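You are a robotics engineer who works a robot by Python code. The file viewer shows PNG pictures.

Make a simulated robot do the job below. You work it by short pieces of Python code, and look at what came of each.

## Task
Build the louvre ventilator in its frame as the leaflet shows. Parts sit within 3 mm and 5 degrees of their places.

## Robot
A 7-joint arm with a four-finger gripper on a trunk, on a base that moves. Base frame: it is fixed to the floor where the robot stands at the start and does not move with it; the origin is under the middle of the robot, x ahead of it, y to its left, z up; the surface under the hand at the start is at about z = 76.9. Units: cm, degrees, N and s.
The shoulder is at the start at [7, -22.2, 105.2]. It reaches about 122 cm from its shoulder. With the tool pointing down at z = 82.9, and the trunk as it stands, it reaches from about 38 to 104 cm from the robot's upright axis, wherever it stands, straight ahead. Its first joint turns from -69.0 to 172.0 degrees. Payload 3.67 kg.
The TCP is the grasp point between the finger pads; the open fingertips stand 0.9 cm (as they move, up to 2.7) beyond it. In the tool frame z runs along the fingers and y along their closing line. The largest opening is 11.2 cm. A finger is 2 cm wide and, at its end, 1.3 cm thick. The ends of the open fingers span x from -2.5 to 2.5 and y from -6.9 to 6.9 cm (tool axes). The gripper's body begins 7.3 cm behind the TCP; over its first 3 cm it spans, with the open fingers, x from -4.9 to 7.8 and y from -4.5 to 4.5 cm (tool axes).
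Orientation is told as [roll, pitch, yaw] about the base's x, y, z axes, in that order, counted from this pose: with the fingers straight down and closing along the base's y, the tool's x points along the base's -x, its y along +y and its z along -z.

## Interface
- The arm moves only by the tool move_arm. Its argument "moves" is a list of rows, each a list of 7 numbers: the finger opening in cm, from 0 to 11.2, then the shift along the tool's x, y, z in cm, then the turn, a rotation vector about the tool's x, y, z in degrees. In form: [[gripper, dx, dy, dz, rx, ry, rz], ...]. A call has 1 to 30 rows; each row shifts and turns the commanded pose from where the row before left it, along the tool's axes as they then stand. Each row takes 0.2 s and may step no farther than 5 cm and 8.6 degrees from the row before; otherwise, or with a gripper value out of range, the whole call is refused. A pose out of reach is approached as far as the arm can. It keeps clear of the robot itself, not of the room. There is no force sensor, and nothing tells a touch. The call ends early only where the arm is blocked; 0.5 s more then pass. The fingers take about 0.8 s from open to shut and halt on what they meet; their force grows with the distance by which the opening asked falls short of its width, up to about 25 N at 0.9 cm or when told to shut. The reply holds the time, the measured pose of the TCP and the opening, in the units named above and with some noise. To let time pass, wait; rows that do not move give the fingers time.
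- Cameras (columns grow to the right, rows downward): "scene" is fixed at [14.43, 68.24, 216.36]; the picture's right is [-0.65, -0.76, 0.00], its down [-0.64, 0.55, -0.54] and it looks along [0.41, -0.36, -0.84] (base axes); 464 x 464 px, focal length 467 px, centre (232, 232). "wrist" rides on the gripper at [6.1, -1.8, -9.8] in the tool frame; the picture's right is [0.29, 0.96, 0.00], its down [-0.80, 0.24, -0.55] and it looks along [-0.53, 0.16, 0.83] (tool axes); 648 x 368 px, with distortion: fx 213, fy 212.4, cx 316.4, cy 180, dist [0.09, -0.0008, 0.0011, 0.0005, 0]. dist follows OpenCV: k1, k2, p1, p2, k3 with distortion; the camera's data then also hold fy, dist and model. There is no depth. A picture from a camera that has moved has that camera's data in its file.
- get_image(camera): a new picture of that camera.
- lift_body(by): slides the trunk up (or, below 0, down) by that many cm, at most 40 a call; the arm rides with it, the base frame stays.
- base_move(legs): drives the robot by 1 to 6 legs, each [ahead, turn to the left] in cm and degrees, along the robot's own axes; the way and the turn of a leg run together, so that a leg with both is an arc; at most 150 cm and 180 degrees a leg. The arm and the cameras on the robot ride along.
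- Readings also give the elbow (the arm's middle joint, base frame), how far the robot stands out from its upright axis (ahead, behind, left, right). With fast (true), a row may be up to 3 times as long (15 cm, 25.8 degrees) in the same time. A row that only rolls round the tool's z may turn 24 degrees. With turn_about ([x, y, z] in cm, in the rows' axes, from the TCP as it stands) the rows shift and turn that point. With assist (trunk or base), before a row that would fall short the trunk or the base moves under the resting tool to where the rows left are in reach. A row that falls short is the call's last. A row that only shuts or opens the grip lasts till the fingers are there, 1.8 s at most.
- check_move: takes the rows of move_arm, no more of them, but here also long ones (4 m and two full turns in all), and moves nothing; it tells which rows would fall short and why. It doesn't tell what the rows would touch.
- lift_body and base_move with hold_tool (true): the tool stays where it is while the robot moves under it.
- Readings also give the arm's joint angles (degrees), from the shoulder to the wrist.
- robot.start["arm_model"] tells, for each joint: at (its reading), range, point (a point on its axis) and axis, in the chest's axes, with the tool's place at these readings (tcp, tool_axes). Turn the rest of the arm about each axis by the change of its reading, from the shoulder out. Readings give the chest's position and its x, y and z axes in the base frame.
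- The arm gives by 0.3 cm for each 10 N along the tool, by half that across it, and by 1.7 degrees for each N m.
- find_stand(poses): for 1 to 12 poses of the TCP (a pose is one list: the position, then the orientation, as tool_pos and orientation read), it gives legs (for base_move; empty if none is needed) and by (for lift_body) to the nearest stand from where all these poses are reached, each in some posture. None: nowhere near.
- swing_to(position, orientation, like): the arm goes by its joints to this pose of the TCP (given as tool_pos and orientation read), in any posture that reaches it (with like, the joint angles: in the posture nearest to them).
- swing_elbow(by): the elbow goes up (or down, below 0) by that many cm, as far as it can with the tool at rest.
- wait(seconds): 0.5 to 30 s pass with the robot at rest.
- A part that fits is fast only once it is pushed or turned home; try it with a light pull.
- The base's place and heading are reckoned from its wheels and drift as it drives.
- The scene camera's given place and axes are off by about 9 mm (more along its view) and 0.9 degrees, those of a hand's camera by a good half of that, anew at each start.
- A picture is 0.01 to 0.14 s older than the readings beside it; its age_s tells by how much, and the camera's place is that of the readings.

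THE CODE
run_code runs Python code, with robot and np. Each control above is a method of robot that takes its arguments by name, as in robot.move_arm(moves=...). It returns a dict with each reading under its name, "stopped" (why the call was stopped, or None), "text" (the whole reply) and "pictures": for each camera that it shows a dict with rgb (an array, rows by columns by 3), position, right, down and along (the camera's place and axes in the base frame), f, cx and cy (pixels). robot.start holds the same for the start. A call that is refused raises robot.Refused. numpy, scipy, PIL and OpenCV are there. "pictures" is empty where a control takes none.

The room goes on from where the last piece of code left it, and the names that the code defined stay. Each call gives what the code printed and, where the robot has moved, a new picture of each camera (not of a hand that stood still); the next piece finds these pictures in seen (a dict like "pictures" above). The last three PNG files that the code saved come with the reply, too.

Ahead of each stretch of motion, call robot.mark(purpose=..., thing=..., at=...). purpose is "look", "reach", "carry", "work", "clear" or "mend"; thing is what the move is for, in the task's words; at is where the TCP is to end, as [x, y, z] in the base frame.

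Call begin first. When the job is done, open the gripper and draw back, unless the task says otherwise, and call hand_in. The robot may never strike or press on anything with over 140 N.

Request:
begin()

```text
The code runs in /workdir/runs/start0.
t: 0.0
tool_pos: [63.45, -4.12, 105.85]
orientation: [-0.1, 0.1, 0.0]
gripper_width: 11.19
joint angles: [162.2, -0.3, 20.9, 109.9, -7.4, -53.5, 24.5]
elbow: [26.28, -20.66, 153.88]
trunk travel left (down, up): [-50.0, 34.0]
robot x, y, heading: [0.0, 0.18, -0.1]
stands out: [70.1, 28.0, 30.0, 30.0]
chest position: [0.01, -0.15, 105.27]
chest axes: [[1.0, 0.0, -0.0001], [0.0, 1.0, 0.0002], [0.0001, -0.0002, 1.0]]
at 0 s; pictures: scene, wrist
```

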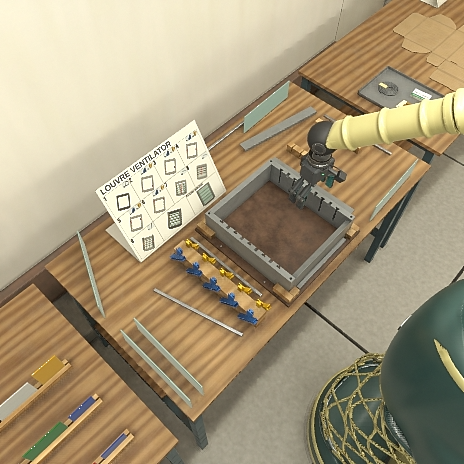

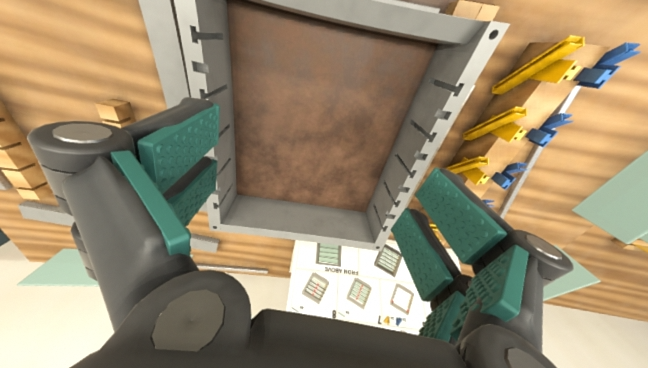

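```python
from PIL import Image
import cv2, json
s=robot.start
print(s.keys())
print(s['text'])
print(s['arm_model'])
for k,p in s['pictures'].items():
    print(k,{a:(b if a!='rgb' else b.shape) for a,b in p.items()})
def up(p,box,z,name):
    im=Image.fromarray(p['rgb'] if isinstance(p,dict) else p)
    if box: im=im.crop(box)
    im=im.resize((int(im.width*z),int(im.height*z)),Image.BICUBIC); im.save(name)
up(s['pictures']['scene'],None,3,'a.png')
up(s['pictures']['scene'],(85,110,245,270),8,'b.png')
up(s['pictures']['wrist'],None,2.5,'c.png')
```

```text
dict_keys(['stopped', 'text', 't', 'tool_pos', 'orientation', 'gripper_width', 'joint angles', 'elbow', 'trunk travel left (down, up)', 'robot x, y, heading', 'stands out', 'chest position', 'chest axes', 'pictures', 'arm_model'])
t: 0.0
tool_pos: [63.45, -4.12, 105.85]
orientation: [-0.1, 0.1, 0.0]
gripper_width: 11.19
joint angles: [162.2, -0.3, 20.9, 109.9, -7.4, -53.5, 24.5]
elbow: [26.28, -20.66, 153.88]
trunk travel left (down, up): [-50.0, 34.0]
robot x, y, heading: [0.0, 0.18, -0.1]
stands out: [70.1, 28.0, 30.0, 30.0]
chest position: [0.01, -0.15, 105.27]
chest axes: [[1.0, 0.0, -0.0001], [0.0, 1.0, 0.0002], [0.0001, -0.0002, 1.0]]
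{'at': [162.19, -0.32, 20.89, 109.93, -7.43, -53.47, 24.46], 'range': [[-66.0, 170.0], [-23.0, 147.0], [-147.0, 147.0], [2.0, 144.0], [-164.0, 164.0], [-115.0, 115.0], [-172.0, 172.0]], 'point': [[6.98, -13.6, 0.01], [6.98, -22.13, 0.01], [11.75, -22.03, 14.87], [26.13, -20.52, 48.47], [39.53, -14.94, 42.25], [63.4, -4.07, 22.83], [63.4, -4.07, 17.33]], 'axis': [[0.0, -1.0, 0.0002], [0.9521, -0.0001, -0.3057], [0.3057, 0.0059, 0.9521], [-0.341, 0.9343, 0.1038], [0.7315, 0.3331, -0.595], [0.4146, -0.91, 0.0002], [0.0004, 0.0, -1.0]], 'slides': [False, False, False, False, False, False, False], 'tcp': [63.41, -4.07, 0.68], 'tool_axes': [[-1.0, -0.0006, -0.0004], [-0.0006, 1.0, 0.0], [0.0004, 0.0, -1.0]]}
scene {'position': array([ 14.43,  68.24, 216.36]), 'right': array([-0.6519, -0.7583,  0.    ]), 'down': array([-0.6358,  0.5466, -0.5449]), 'along': array([ 0.4132, -0.3552, -0.8385]), 'f': 467.2, 'cx': 232.0, 'cy': 232.0, 'age_s': 0.105, 'rgb': (464, 464, 3)}
wrist {'position': array([ 57.41,  -5.9 , 115.6 ]), 'right': array([-2.887e-01,  9.574e-01, -2.000e-04]), 'down': array([0.797 , 0.2405, 0.5541]), 'along': array([ 0.5305,  0.1598, -0.8325]), 'f': 213.0, 'cx': 316.4, 'cy': 180.0, 'fy': 212.4, 'dist': array([ 0.09  , -0.0008,  0.0011,  0.0005,  0.    ]), 'model': 'radial', 'age_s': 0.097, 'rgb': (368, 648, 3)}
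at 0 s; pictures: a.png, b.png, c.png
```

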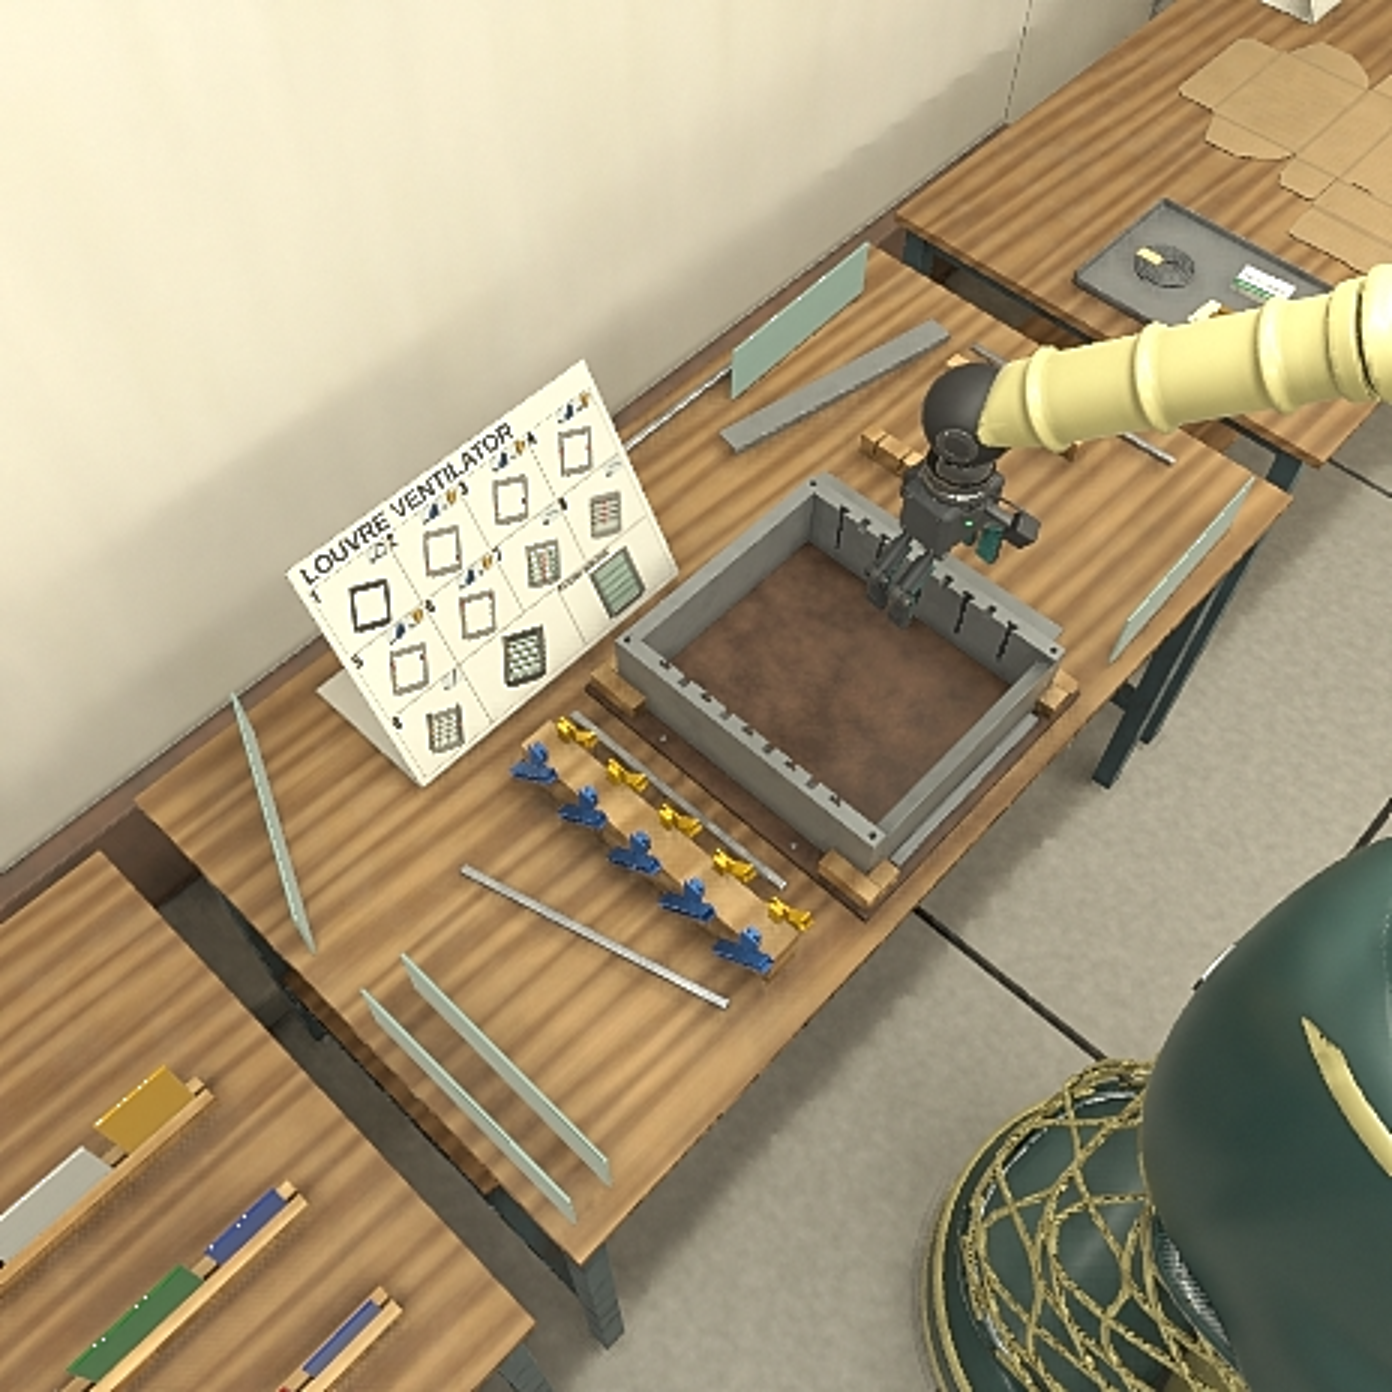

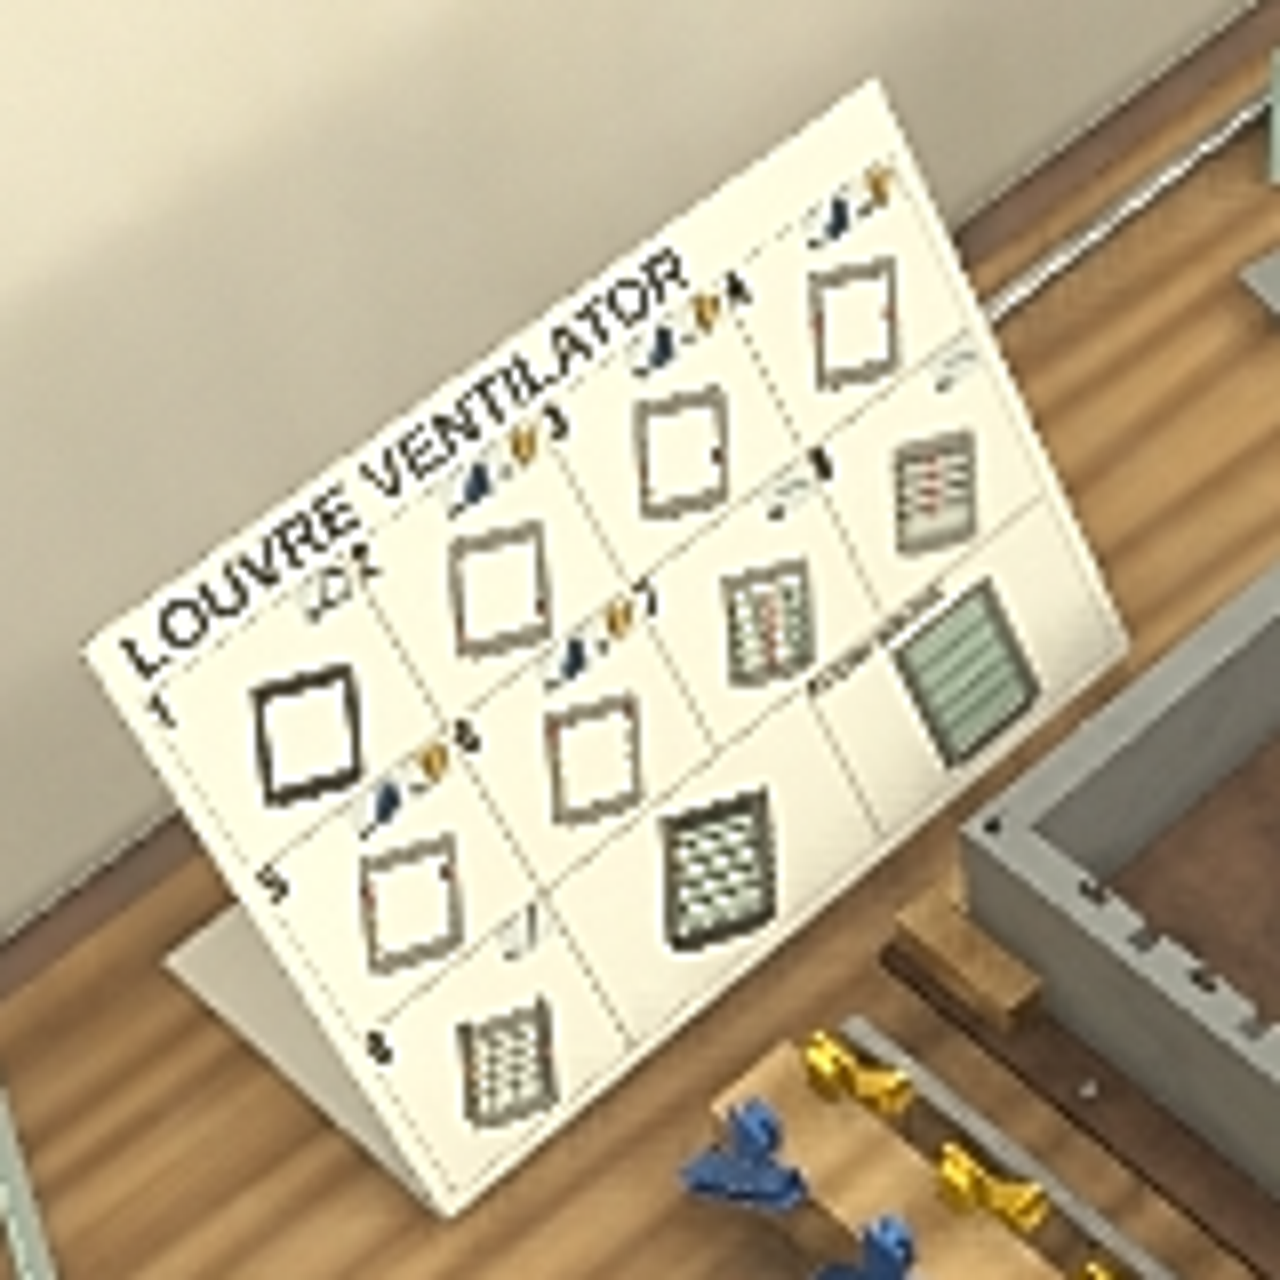

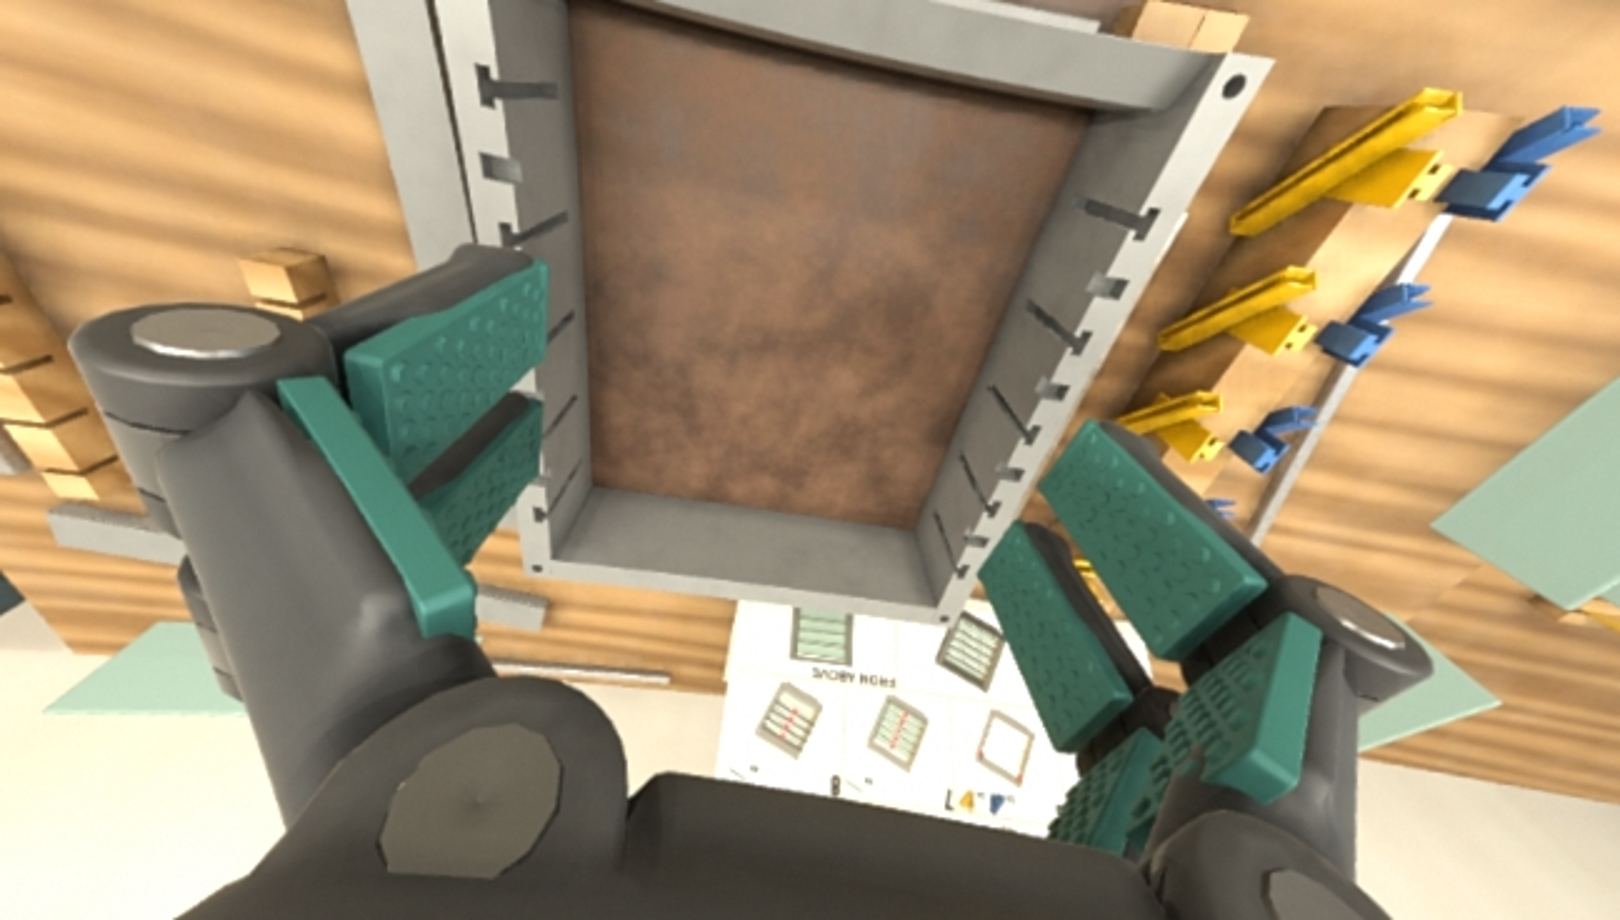

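```python
from scipy.spatial.transform import Rotation as Rot
def avg(cam,n=6):
    ps=[robot.get_image(camera=cam)['pictures'][cam] for _ in range(n)]
    p=dict(ps[0]); p['rgb']=np.mean([q['rgb'].astype(float) for q in ps],0).round().astype(np.uint8)
    for k in ['position','right','down','along']: p[k]=np.mean([q[k] for q in ps],0)
    return p
def proj(p,X):
    X=np.asarray(X,float); d=X-p['position']
    z=d@p['along']; x=d@p['right']/z; y=d@p['down']/z
    if 'dist' in p:
        k1,k2,p1,p2,k3=p['dist']; r2=x*x+y*y
        f=1+k1*r2+k2*r2*r2+k3*r2**3
        x,y=x*f+2*p1*x*y+p2*(r2+2*x*x), y*f+p1*(r2+2*y*y)+2*p2*x*y
    return np.stack([p['f']*x+p['cx'],p.get('fy',p['f'])*y+p['cy']],-1)
def ray(p,uv):
    uv=np.asarray(uv,float)
    xd=(uv[...,0]-p['cx'])/p['f']; yd=(uv[...,1]-p['cy'])/p.get('fy',p['f'])
    x,y=xd.copy(),yd.copy()
    if 'dist' in p:
        k1,k2,p1,p2,k3=p['dist']
        for _ in range(40):
            r2=x*x+y*y; f=1+k1*r2+k2*r2*r2+k3*r2**3
            x=0.5*x+0.5*(xd-2*p1*x*y-p2*(r2+2*x*x))/f; y=0.5*y+0.5*(yd-p1*(r2+2*y*y)-2*p2*x*y)/f
    d=x[...,None]*p['right']+y[...,None]*p['down']+p['along']
    return d/np.linalg.norm(d,axis=-1,keepdims=True)
def atz(p,uv,z):
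    d=ray(p,uv); t=(z-p['position'][2])/d[...,2]
    return p['position']+d*t[...,None]
def tri(obs):
    A=np.zeros((3,3)); b=np.zeros(3)
    for p,uv in obs:
        d=ray(p,uv); M=np.eye(3)-np.outer(d,d); A+=M; b+=M@p['position']
    X=np.linalg.solve(A,b)
    return X,[np.round(proj(p,X)-uv,1) for p,uv in obs]
def ortho(p,z,xr,yr,res,name=None,grid=5):
    # picture up = +x, picture left = +y
    xs=np.arange(xr[1],xr[0],-res); ys=np.arange(yr[1],yr[0],-res)
    X,Y=np.meshgrid(xs,ys,indexing='ij'); P=np.stack([X,Y,np.full_like(X,z)],-1)
    uv=proj(p,P).astype(np.float32)
    im=cv2.remap(p['rgb'],uv[...,0],uv[...,1],cv2.INTER_CUBIC)
    im[((P-p['position'])@p['along'])<0.5]=0
    if grid:
        for x in np.arange(np.ceil(xr[0]/grid)*grid,xr[1],grid):
            r=int(round((xr[1]-x)/res)); cv2.line(im,(0,r),(12,r),(255,0,0),1); cv2.putText(im,'%g'%x,(14,r+4),0,0.4,(255,0,0),1)
            for y in np.arange(np.ceil(yr[0]/grid)*grid,yr[1],grid):
                c=int(round((yr[1]-y)/res)); cv2.circle(im,(c,r),1,(255,0,0),-1)
        for y in np.arange(np.ceil(yr[0]/grid)*grid,yr[1],grid):
            c=int(round((yr[1]-y)/res)); cv2.line(im,(c,0),(c,12),(255,0,0),1); cv2.putText(im,'%g'%y,(c-10,24),0,0.4,(255,0,0),1)
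    if name: Image.fromarray(im).save(name)
    return im
S0=avg('scene',10); W0=avg('wrist',6)
ortho(S0,76,(30,120),(-75,80),0.1,'a.png')
up(S0,(160,145,370,340),7,'b.png')
up(S0,(230,70,440,240),7,'c.png')
```

```text
at 0 s; pictures: a.png, b.png, c.png
```

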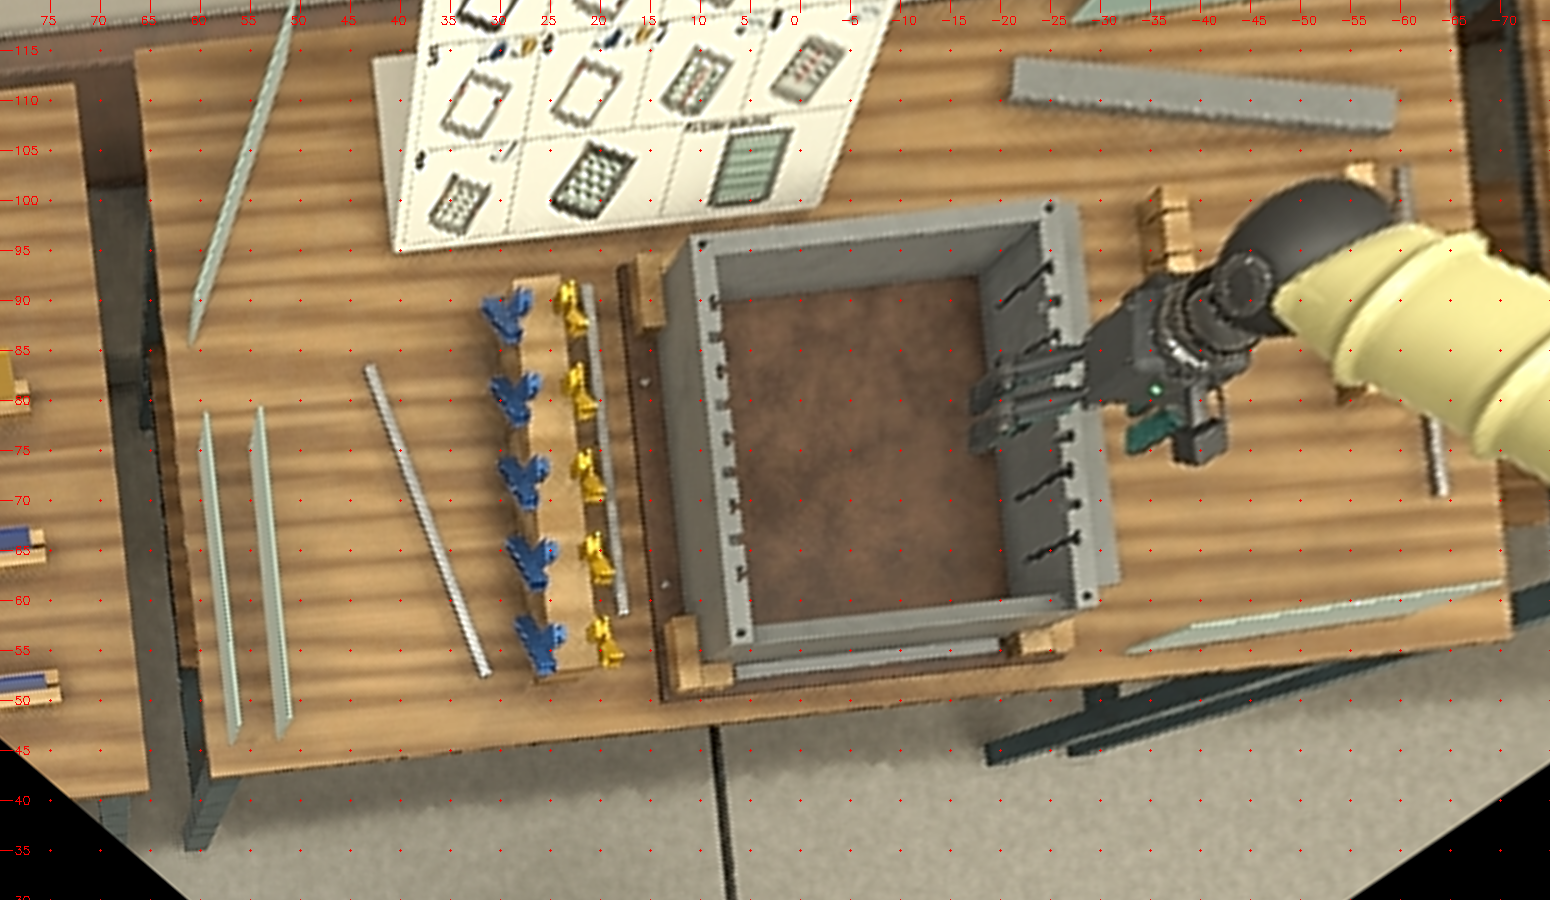

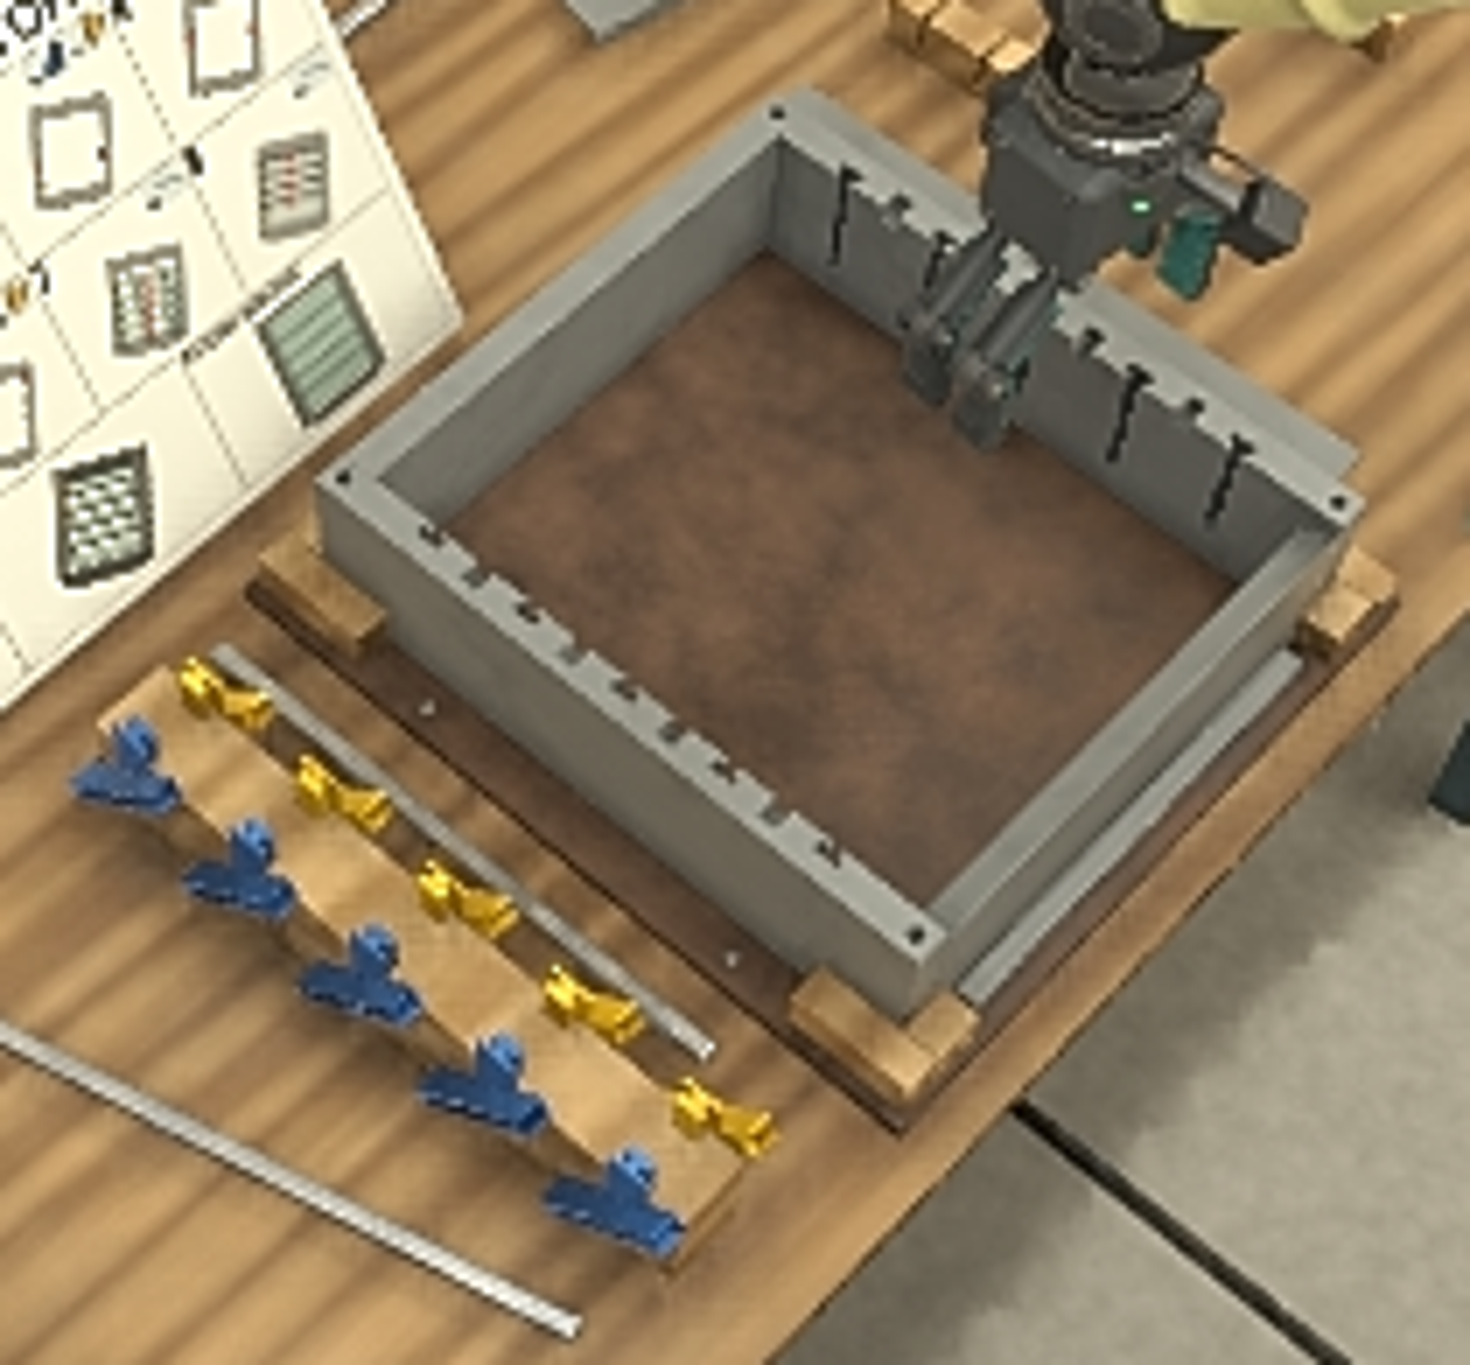

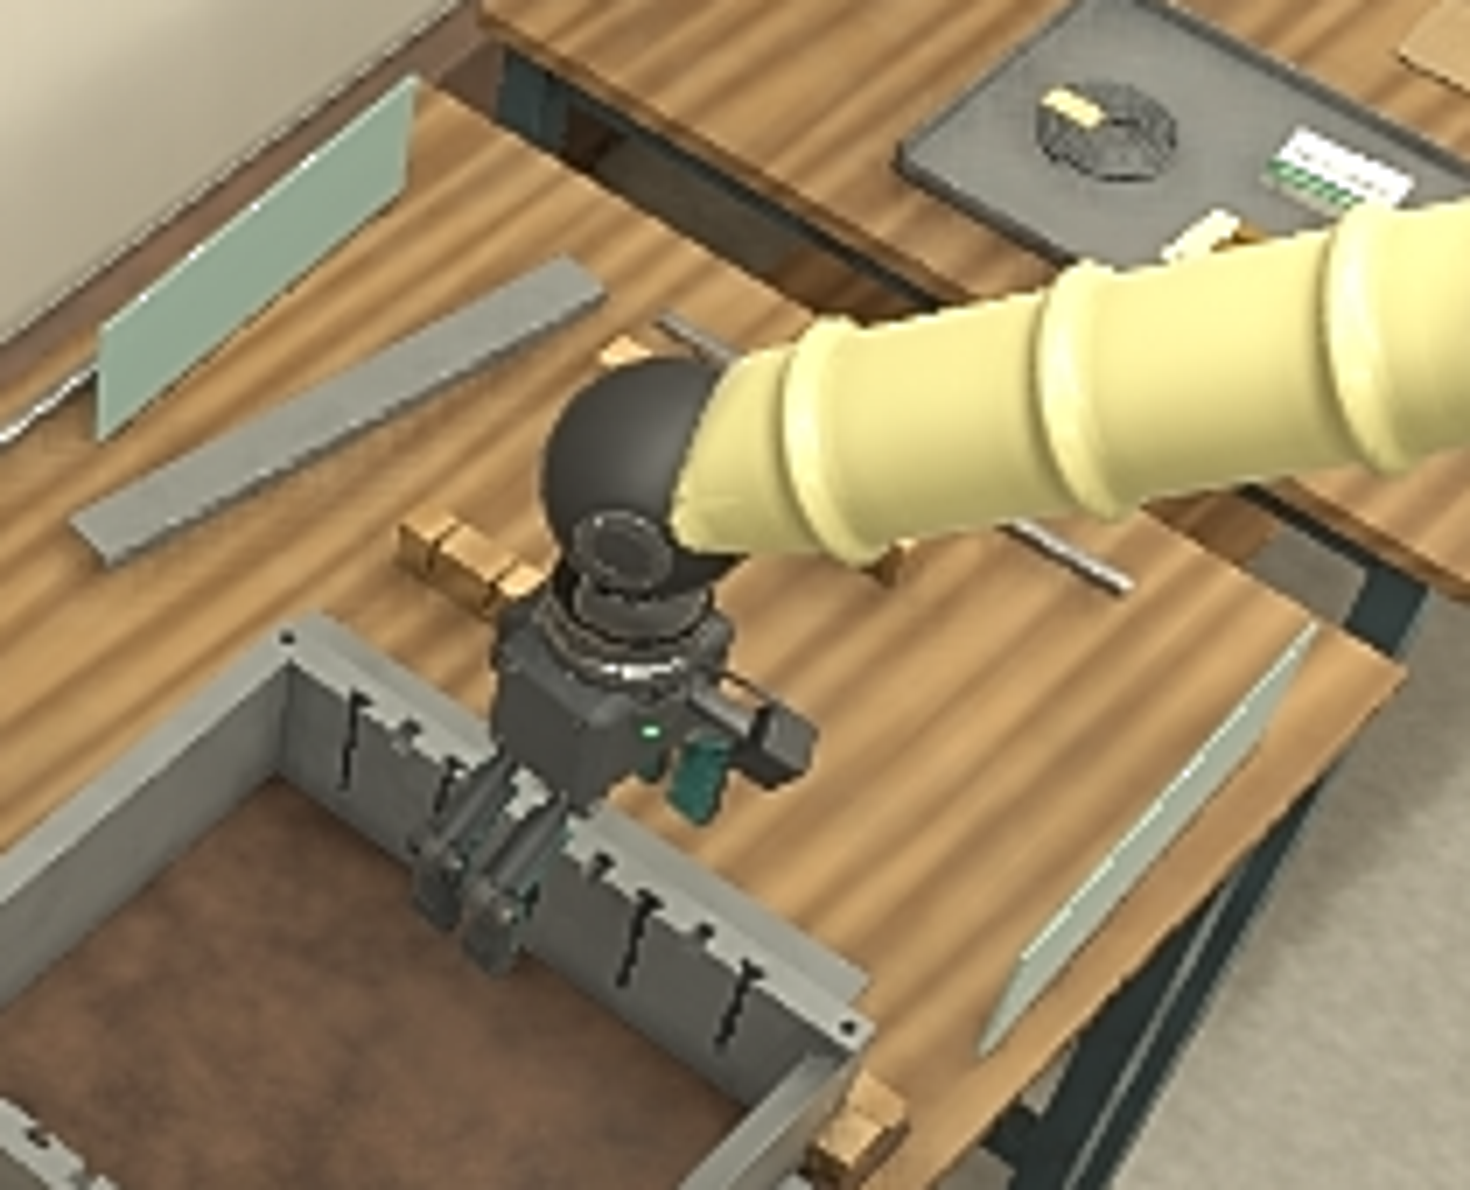

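```python
def crop(p,box,z,name,tick=10,pts=None):
    rgb=p['rgb'] if isinstance(p,dict) else p
    x0,y0,x1,y1=[int(v) for v in box]
    M=np.array([[z,0,-(x0-0.5)*z-0.5],[0,z,-(y0-0.5)*z-0.5]],float)
    im=cv2.warpAffine(rgb,M,(int((x1-x0)*z),int((y1-y0)*z)),flags=cv2.INTER_CUBIC)
    if tick:
        for x in range((x0//tick+1)*tick,x1,tick):
            c=int((x-x0+0.5)*z); cv2.line(im,(c,0),(c,8),(255,0,0),1); cv2.putText(im,str(x),(c-12,20),0,0.4,(255,0,0),1)
        for y in range((y0//tick+1)*tick,y1,tick):
            r=int((y-y0+0.5)*z); cv2.line(im,(0,r),(8,r),(255,0,0),1); cv2.putText(im,str(y),(10,r+4),0,0.4,(255,0,0),1)
    if pts is not None:
        for u,v in np.reshape(pts,(-1,2)):
            cv2.drawMarker(im,(int(round((u-x0+0.5)*z-0.5)),int(round((v-y0+0.5)*z-0.5))),(255,0,255),cv2.MARKER_CROSS,7,1)
    if name: Image.fromarray(im).save(name)
    return im
def b2(u,v): return np.array([160+u/7-0.5,145+v/7-0.5])
def c2(u,v): return np.array([u/2.5-0.5,v/2.5-0.5])
for n,a,b in [('hole NL',b2(917,934),c2(1234,86)),('hole FL',b2(343,477),c2(944,619)),('hole FR',b2(777,113),c2(537,568)),('floor FR',b2(768,250),c2(592,485)),('slotR1 top',b2(1240,445),c2(484,85)),('slotR1 bot',b2(1212,522),c2(556,91)),('slotL1',b2(830,850),c2(1148,222))]:
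    print(n,*tri([(S0,a),(W0,b)]))
for n,uv in dict(bl=(85+445/8-.5,110+1218/8-.5),br=(85+1130/8-.5,110+648/8-.5),back=(85+162/8-.5,110+962/8-.5)).items(): print(n,atz(S0,uv,75.5))
for z in [90,95,100,103]:
    print(z,atz(S0,(85+80/8-.5,110+648/8-.5),z),atz(S0,(85+875/8-.5,110+78/8-.5),z))
crop(W0,(440,10,648,220),6,'a.png')
crop(W0,(280,230,450,340),8,'b.png')
```

```text
hole NL [52.99352182 11.23795426 88.17223302] [array([0.3, 0.2]), array([-0.4,  1.3])]
hole FL [87.80081945 15.25922442 87.94822694] [array([0.7, 2.6]), array([-2.1,  4. ])]
hole FR [ 91.50265221 -16.11742087  87.53835009] [array([-0.7,  2.8]), array([-5.6,  3.6])]
floor FR [ 89.38665299 -14.5998132   79.71230365] [array([0. , 2.4]), array([-3.3,  3.2])]
slotR1 top [ 60.56723656 -16.33040867  92.08422562] [array([-0.9,  0. ]), array([-2.8, -3.8])]
slotR1 bot [ 60.59575661 -16.00570377  86.07017962] [array([-0.9, -0.1]), array([-1.8, -3.3])]
slotL1 [58.20006655 11.33907991 88.48342936] [array([0.8, 0.6]), array([-0.8,  3.1])]
bl [95.23441156 40.61089083 75.5       ]
br [99.71942068 -1.93320116 75.5       ]
back [114.49897194  42.74387747  75.5       ]
90 [120.22890621  39.3598919   90.        ] [125.21158764  -7.76060622  90.        ]
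95 [116.04249809  40.50266287  95.        ] [120.82801738  -4.75330145  95.        ]
100 [111.85608996  41.64543385 100.        ] [116.44444712  -1.74599667 100.        ]
103 [109.34424508  42.33109643 103.        ] [1.13814305e+02 5.83861907e-02 1.03000000e+02]
at 0 s; pictures: a.png, b.png
```

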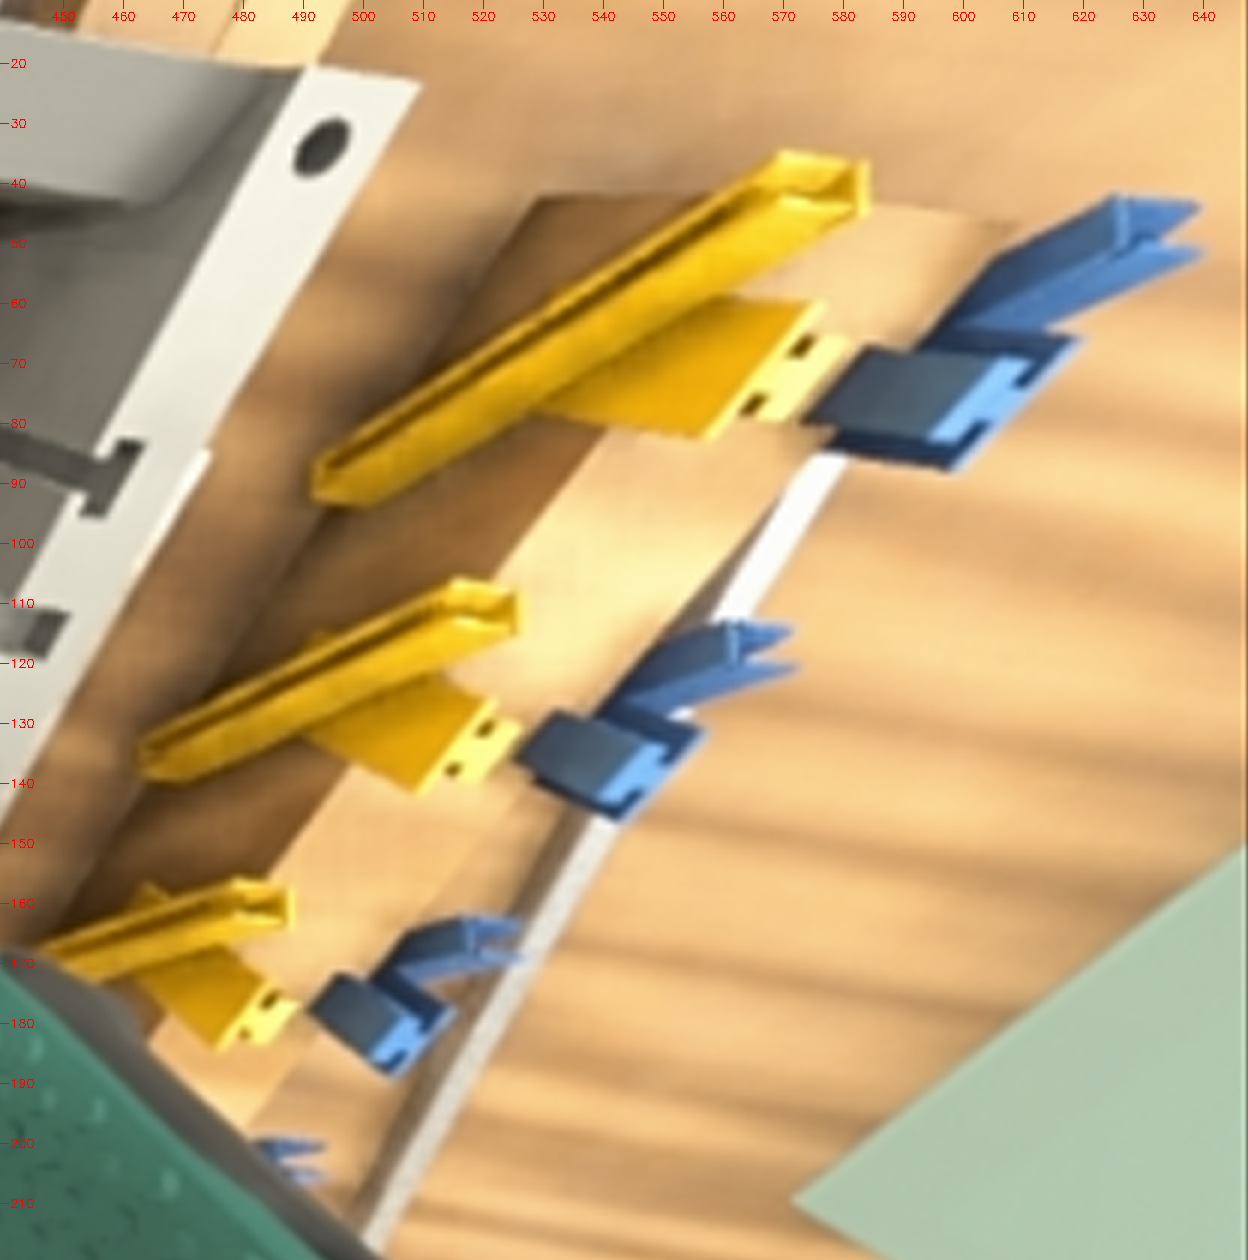

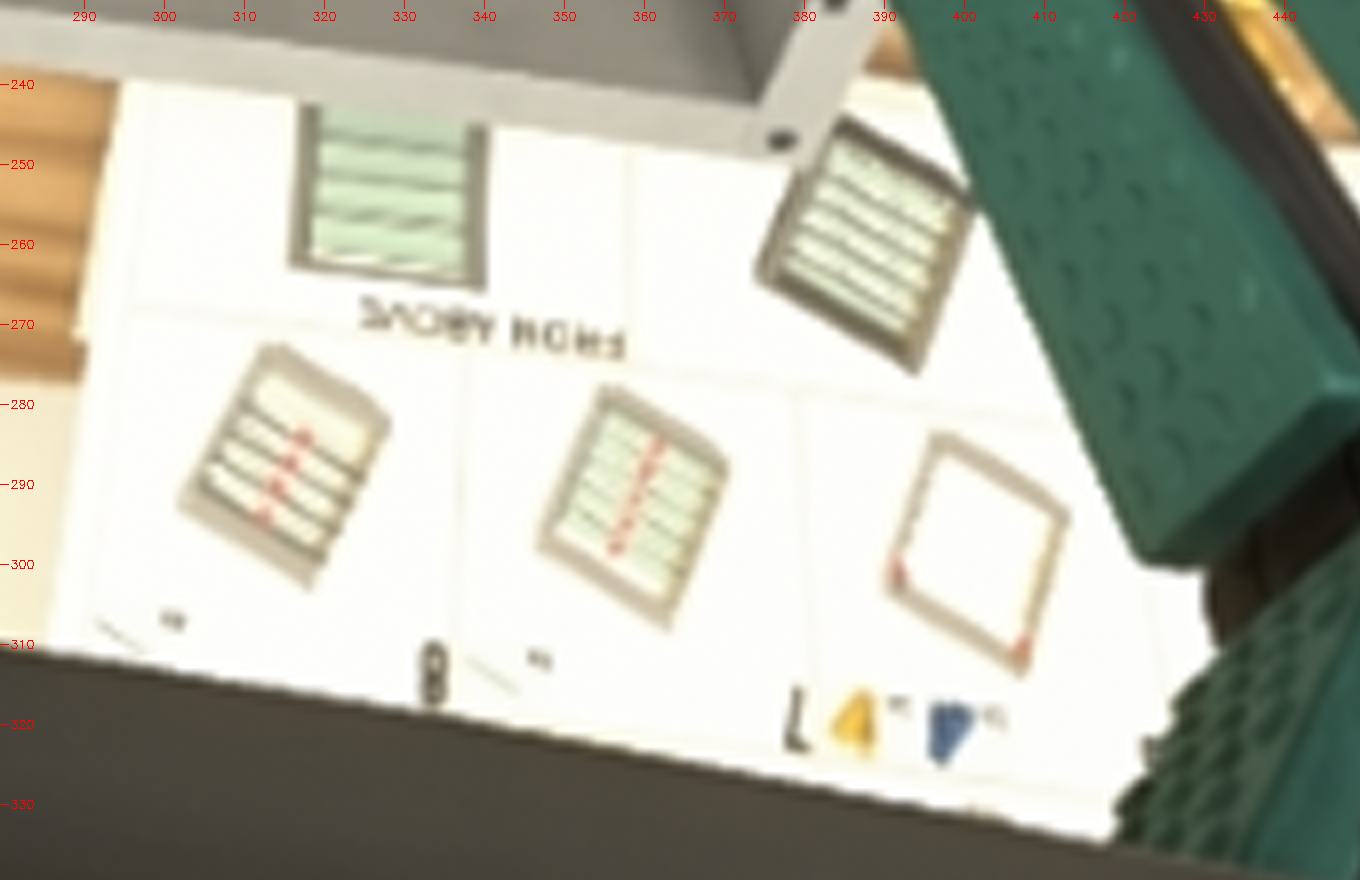

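```python
R0=np.diag([-1.,1,-1])
def o2R(o): return Rot.from_euler('xyz',o,degrees=True).as_matrix()@R0
def R2o(R): return Rot.from_matrix(R@R0).as_euler('xyz',degrees=True)
rs=[robot.get_image(camera='wrist') for _ in range(10)]
for r in rs: print(r['t'],r['tool_pos'],r['orientation'],r['gripper_width'],r['pictures']['wrist']['position'],r['pictures']['wrist']['along'],r['joint angles'])
print(rs[0].keys())
```

```text
Traceback (most recent call last):
  File "code4", line 6, in <module>
    for r in rs: print(r['t'],r['tool_pos'],r['orientation'],r['gripper_width'],r['pictures']['wrist']['position'],r['pictures']['wrist']['along'],r['joint angles'])
                       ~^^^^^
KeyError: 't'
at 0 s; pictures: none, as the robot has not moved
```

```python
print(rs[0].keys(), rs[0]['text'])
for r in rs: p=r['pictures']['wrist']; print(p['position'],p['along'],p['right'],p['age_s'])
print([a for a in dir(robot) if not a.startswith('_')])
print(robot.check_move(moves=[[11.2,-20,20,5,0,-30,0]])['text'])
```

```text
dict_keys(['stopped', 'text', 'taken', 'pictures']) taken
[ 57.41  -5.9  115.6 ] [ 0.5305  0.1598 -0.8325] [-2.887e-01  9.574e-01 -2.000e-04] 0.097
[ 57.41  -5.9  115.6 ] [ 0.5305  0.1598 -0.8325] [-2.887e-01  9.574e-01 -2.000e-04] 0.097
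[ 57.41  -5.9  115.6 ] [ 0.5305  0.1598 -0.8325] [-2.887e-01  9.574e-01 -2.000e-04] 0.097
[ 57.41  -5.9  115.6 ] [ 0.5305  0.1598 -0.8325] [-2.887e-01  9.574e-01 -2.000e-04] 0.097
[ 57.41  -5.9  115.6 ] [ 0.5305  0.1598 -0.8325] [-2.887e-01  9.574e-01 -2.000e-04] 0.097
[ 57.41  -5.9  115.6 ] [ 0.5305  0.1598 -0.8325] [-2.887e-01  9.574e-01 -2.000e-04] 0.097
[ 57.41  -5.9  115.6 ] [ 0.5305  0.1598 -0.8325] [-2.887e-01  9.574e-01 -2.000e-04] 0.097
[ 57.41  -5.9  115.6 ] [ 0.5305  0.1598 -0.8325] [-2.887e-01  9.574e-01 -2.000e-04] 0.097
[ 57.41  -5.9  115.6 ] [ 0.5305  0.1598 -0.8325] [-2.887e-01  9.574e-01 -2.000e-04] 0.097
[ 57.41  -5.9  115.6 ] [ 0.5305  0.1598 -0.8325] [-2.887e-01  9.574e-01 -2.000e-04] 0.097
['Refused', 'start']
every row is in reach
at 0 s; pictures: scene, wrist
```

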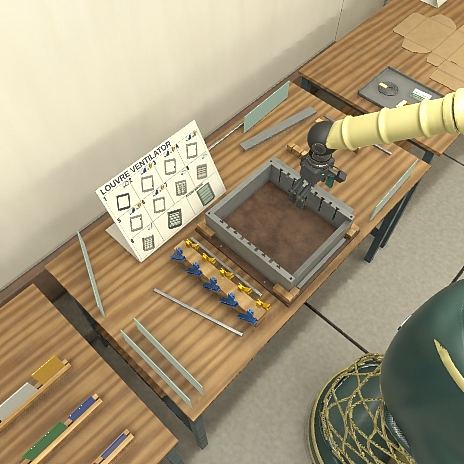

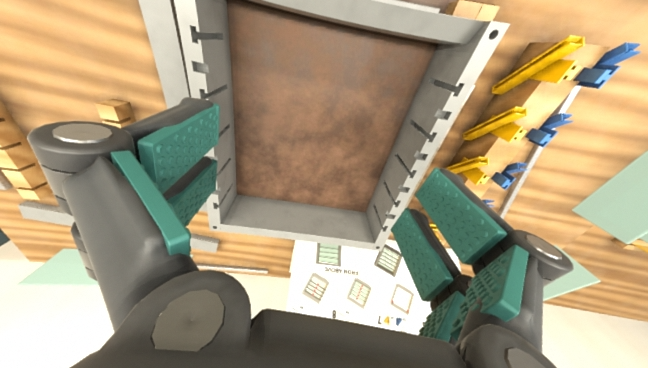

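```python
import pickle
from scipy.spatial.transform import Slerp
def RX(a): return Rot.from_euler('x',a,degrees=True).as_matrix()
def RY(a): return Rot.from_euler('y',a,degrees=True).as_matrix()
def RZ(a): return Rot.from_euler('z',a,degrees=True).as_matrix()
class St: pass
C=St(); C.p=np.array([63.46,-4.12,105.87]); C.R=o2R([0,0.03,0]); C.g=11.2; C.last=None
LOG=[]; PICS={}
def ang(Ra,Rb): return np.degrees(Rot.from_matrix(Ra.T@Rb).magnitude())
def plan(wps,v=4.0,w=7.5,blend=3.0,vend=None,acc=1.5,p0=None,R0_=None,g0=None):
    # wps: list of (pos,R or None,grip or None[,speed]); returns absolute samples
    P=[np.array(C.p if p0 is None else p0,float)];Rs=[C.R if R0_ is None else R0_];G=[C.g if g0 is None else g0];V=[]
    for wp in wps:
        P.append(np.array(wp[0],float)); Rs.append(Rs[-1] if len(wp)<2 or wp[1] is None else wp[1]); G.append(G[-1] if len(wp)<3 or wp[2] is None else wp[2]); V.append(wp[3] if len(wp)>3 else v)
    n=len(P)-1
    L=[max(np.linalg.norm(P[i+1]-P[i]),ang(Rs[i],Rs[i+1])*V[i]/w,1e-3) for i in range(n)]
    S=np.r_[0,np.cumsum(L)]; sl=Slerp(S,Rot.from_matrix(np.array(Rs)))
    PA=np.array(P)
    def lin(s): return np.array([np.interp(s,S,PA[:,k]) for k in range(3)])
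    def pos(s):
        for i in range(1,n):
            b=min(blend,L[i-1]/2,L[i]/2)
            if b>0 and abs(s-S[i])<b:
                t=(s-S[i]+b)/(2*b); return (1-t)**2*lin(S[i]-b)+2*t*(1-t)*P[i]+t*t*lin(S[i]+b)
        return lin(s)
    ss=np.linspace(0,S[-1],600); ds=ss[1]
    vv=np.array([V[min(np.searchsorted(S,s,side='right')-1,n-1)] for s in ss],float)
    vv[0]=min(vv[0],1.0); vv[-1]=min(vv[-1],vend or 0.6)
    for i in range(1,600): vv[i]=min(vv[i],np.sqrt(vv[i-1]**2+2*acc*ds))
    for i in range(598,-1,-1): vv[i]=min(vv[i],np.sqrt(vv[i+1]**2+2*acc*ds))
    T=np.r_[0,np.cumsum(ds*2/(vv[1:]+vv[:-1]))]; N=max(1,int(np.ceil(T[-1])))
    sk=np.interp(np.arange(1,N+1)*T[-1]/N,T,ss); sk[-1]=S[-1]
    return [(pos(s),sl(min(s,S[-1])).as_matrix(),float(np.interp(s,S,G))) for s in sk]
def torows(sm,p=None,R=None):
    p=C.p if p is None else p; R=C.R if R is None else R; rows=[]
    for q,Q,g in sm:
        rows.append([round(float(np.clip(g,0,11.2)),3)]+[float(x) for x in np.round(R.T@(q-p),4)]+[float(x) for x in np.round(Rot.from_matrix(R.T@Q).as_rotvec(degrees=True),4)]); p,R=q,Q
    return rows
def report(r):
    C.last=r; p=np.array(r['tool_pos']); R=o2R(r['orientation'])
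    LOG.append((C.p.copy(),C.R.copy(),C.g,{k:v for k,v in r.items() if k!='pictures'}))
    print('t',r['t'],'pos',r['tool_pos'],'o',r['orientation'],'g',r['gripper_width'],'| err',np.round(p-C.p,2),np.round(Rot.from_matrix(R@C.R.T).as_rotvec(degrees=True),2),'| q',r['joint angles'],'chest z',r['chest position'][2],'STOP '+str(r['stopped']) if r['stopped'] else '')
def runs(sm,**kw):
    for i in range(0,len(sm),30):
        ch=sm[i:i+30]; r=robot.move_arm(moves=torows(ch),**kw)
        C.p,C.R,C.g=ch[-1][0].copy(),ch[-1][1].copy(),ch[-1][2]
        report(r)
        if r['stopped']:
            print(r['text']); C.p=np.array(r['tool_pos']); C.R=o2R(r['orientation']); raise RuntimeError('stopped')
    return r
def go(wps,check=True,**kw):
    sm=plan(wps,**kw)
    if check:
        k=int(np.ceil(len(sm)/30)); t=robot.check_move(moves=torows(sm[::-1][::k][::-1]))['text']
        if 'every row is in reach' not in t: print(t); raise RuntimeError('reach')
    return runs(sm)
def snap(name,cam='wrist'):
    p=dict(robot.get_image(camera=cam)['pictures'][cam]); p['cp']=C.p.copy(); p['cR']=C.R.copy(); p['cg']=C.g
    if C.last: p['read']={k:v for k,v in C.last.items() if k!='pictures'}
    PICS[name]=p; return p
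W0['cp']=C.p.copy(); W0['cR']=C.R.copy(); W0['cg']=11.2; PICS['W0']=W0
Rl=RZ(6)@RY(-30)@RZ(-16.8)@R0
pl=np.array([86.5,18.2,99])-Rl@np.array([6.1,-1.8,-9.8]); print(pl,R2o(Rl))
Rm=Slerp([0,1],Rot.from_matrix([C.R,Rl]))(0.5).as_matrix()
pm=np.array([78,11,101.5])
robot.mark(purpose='look',thing='leaflet',at=[float(x) for x in pl])
r=go([(pm,Rm,11.2)])
print(r['pictures'].keys())
W1=snap('W1'); up(W1,None,2.5,'a.png')
```

```text
[96.85499773 19.24821537 93.69290413] [  9.47380125 -28.59790463 -13.21981396]
t 2.1 pos [78.03, 10.96, 101.52] o [3.8, -14.5, -5.6] g 11.19 | err [ 0.03 -0.04  0.02] [0.08 0.03 0.2 ] | q [149.7, -13.0, 23.5, 91.6, -8.7, -41.8, 37.5] chest z 105.27 
dict_keys([])
at 2 s; pictures: scene, wrist, a.png
```

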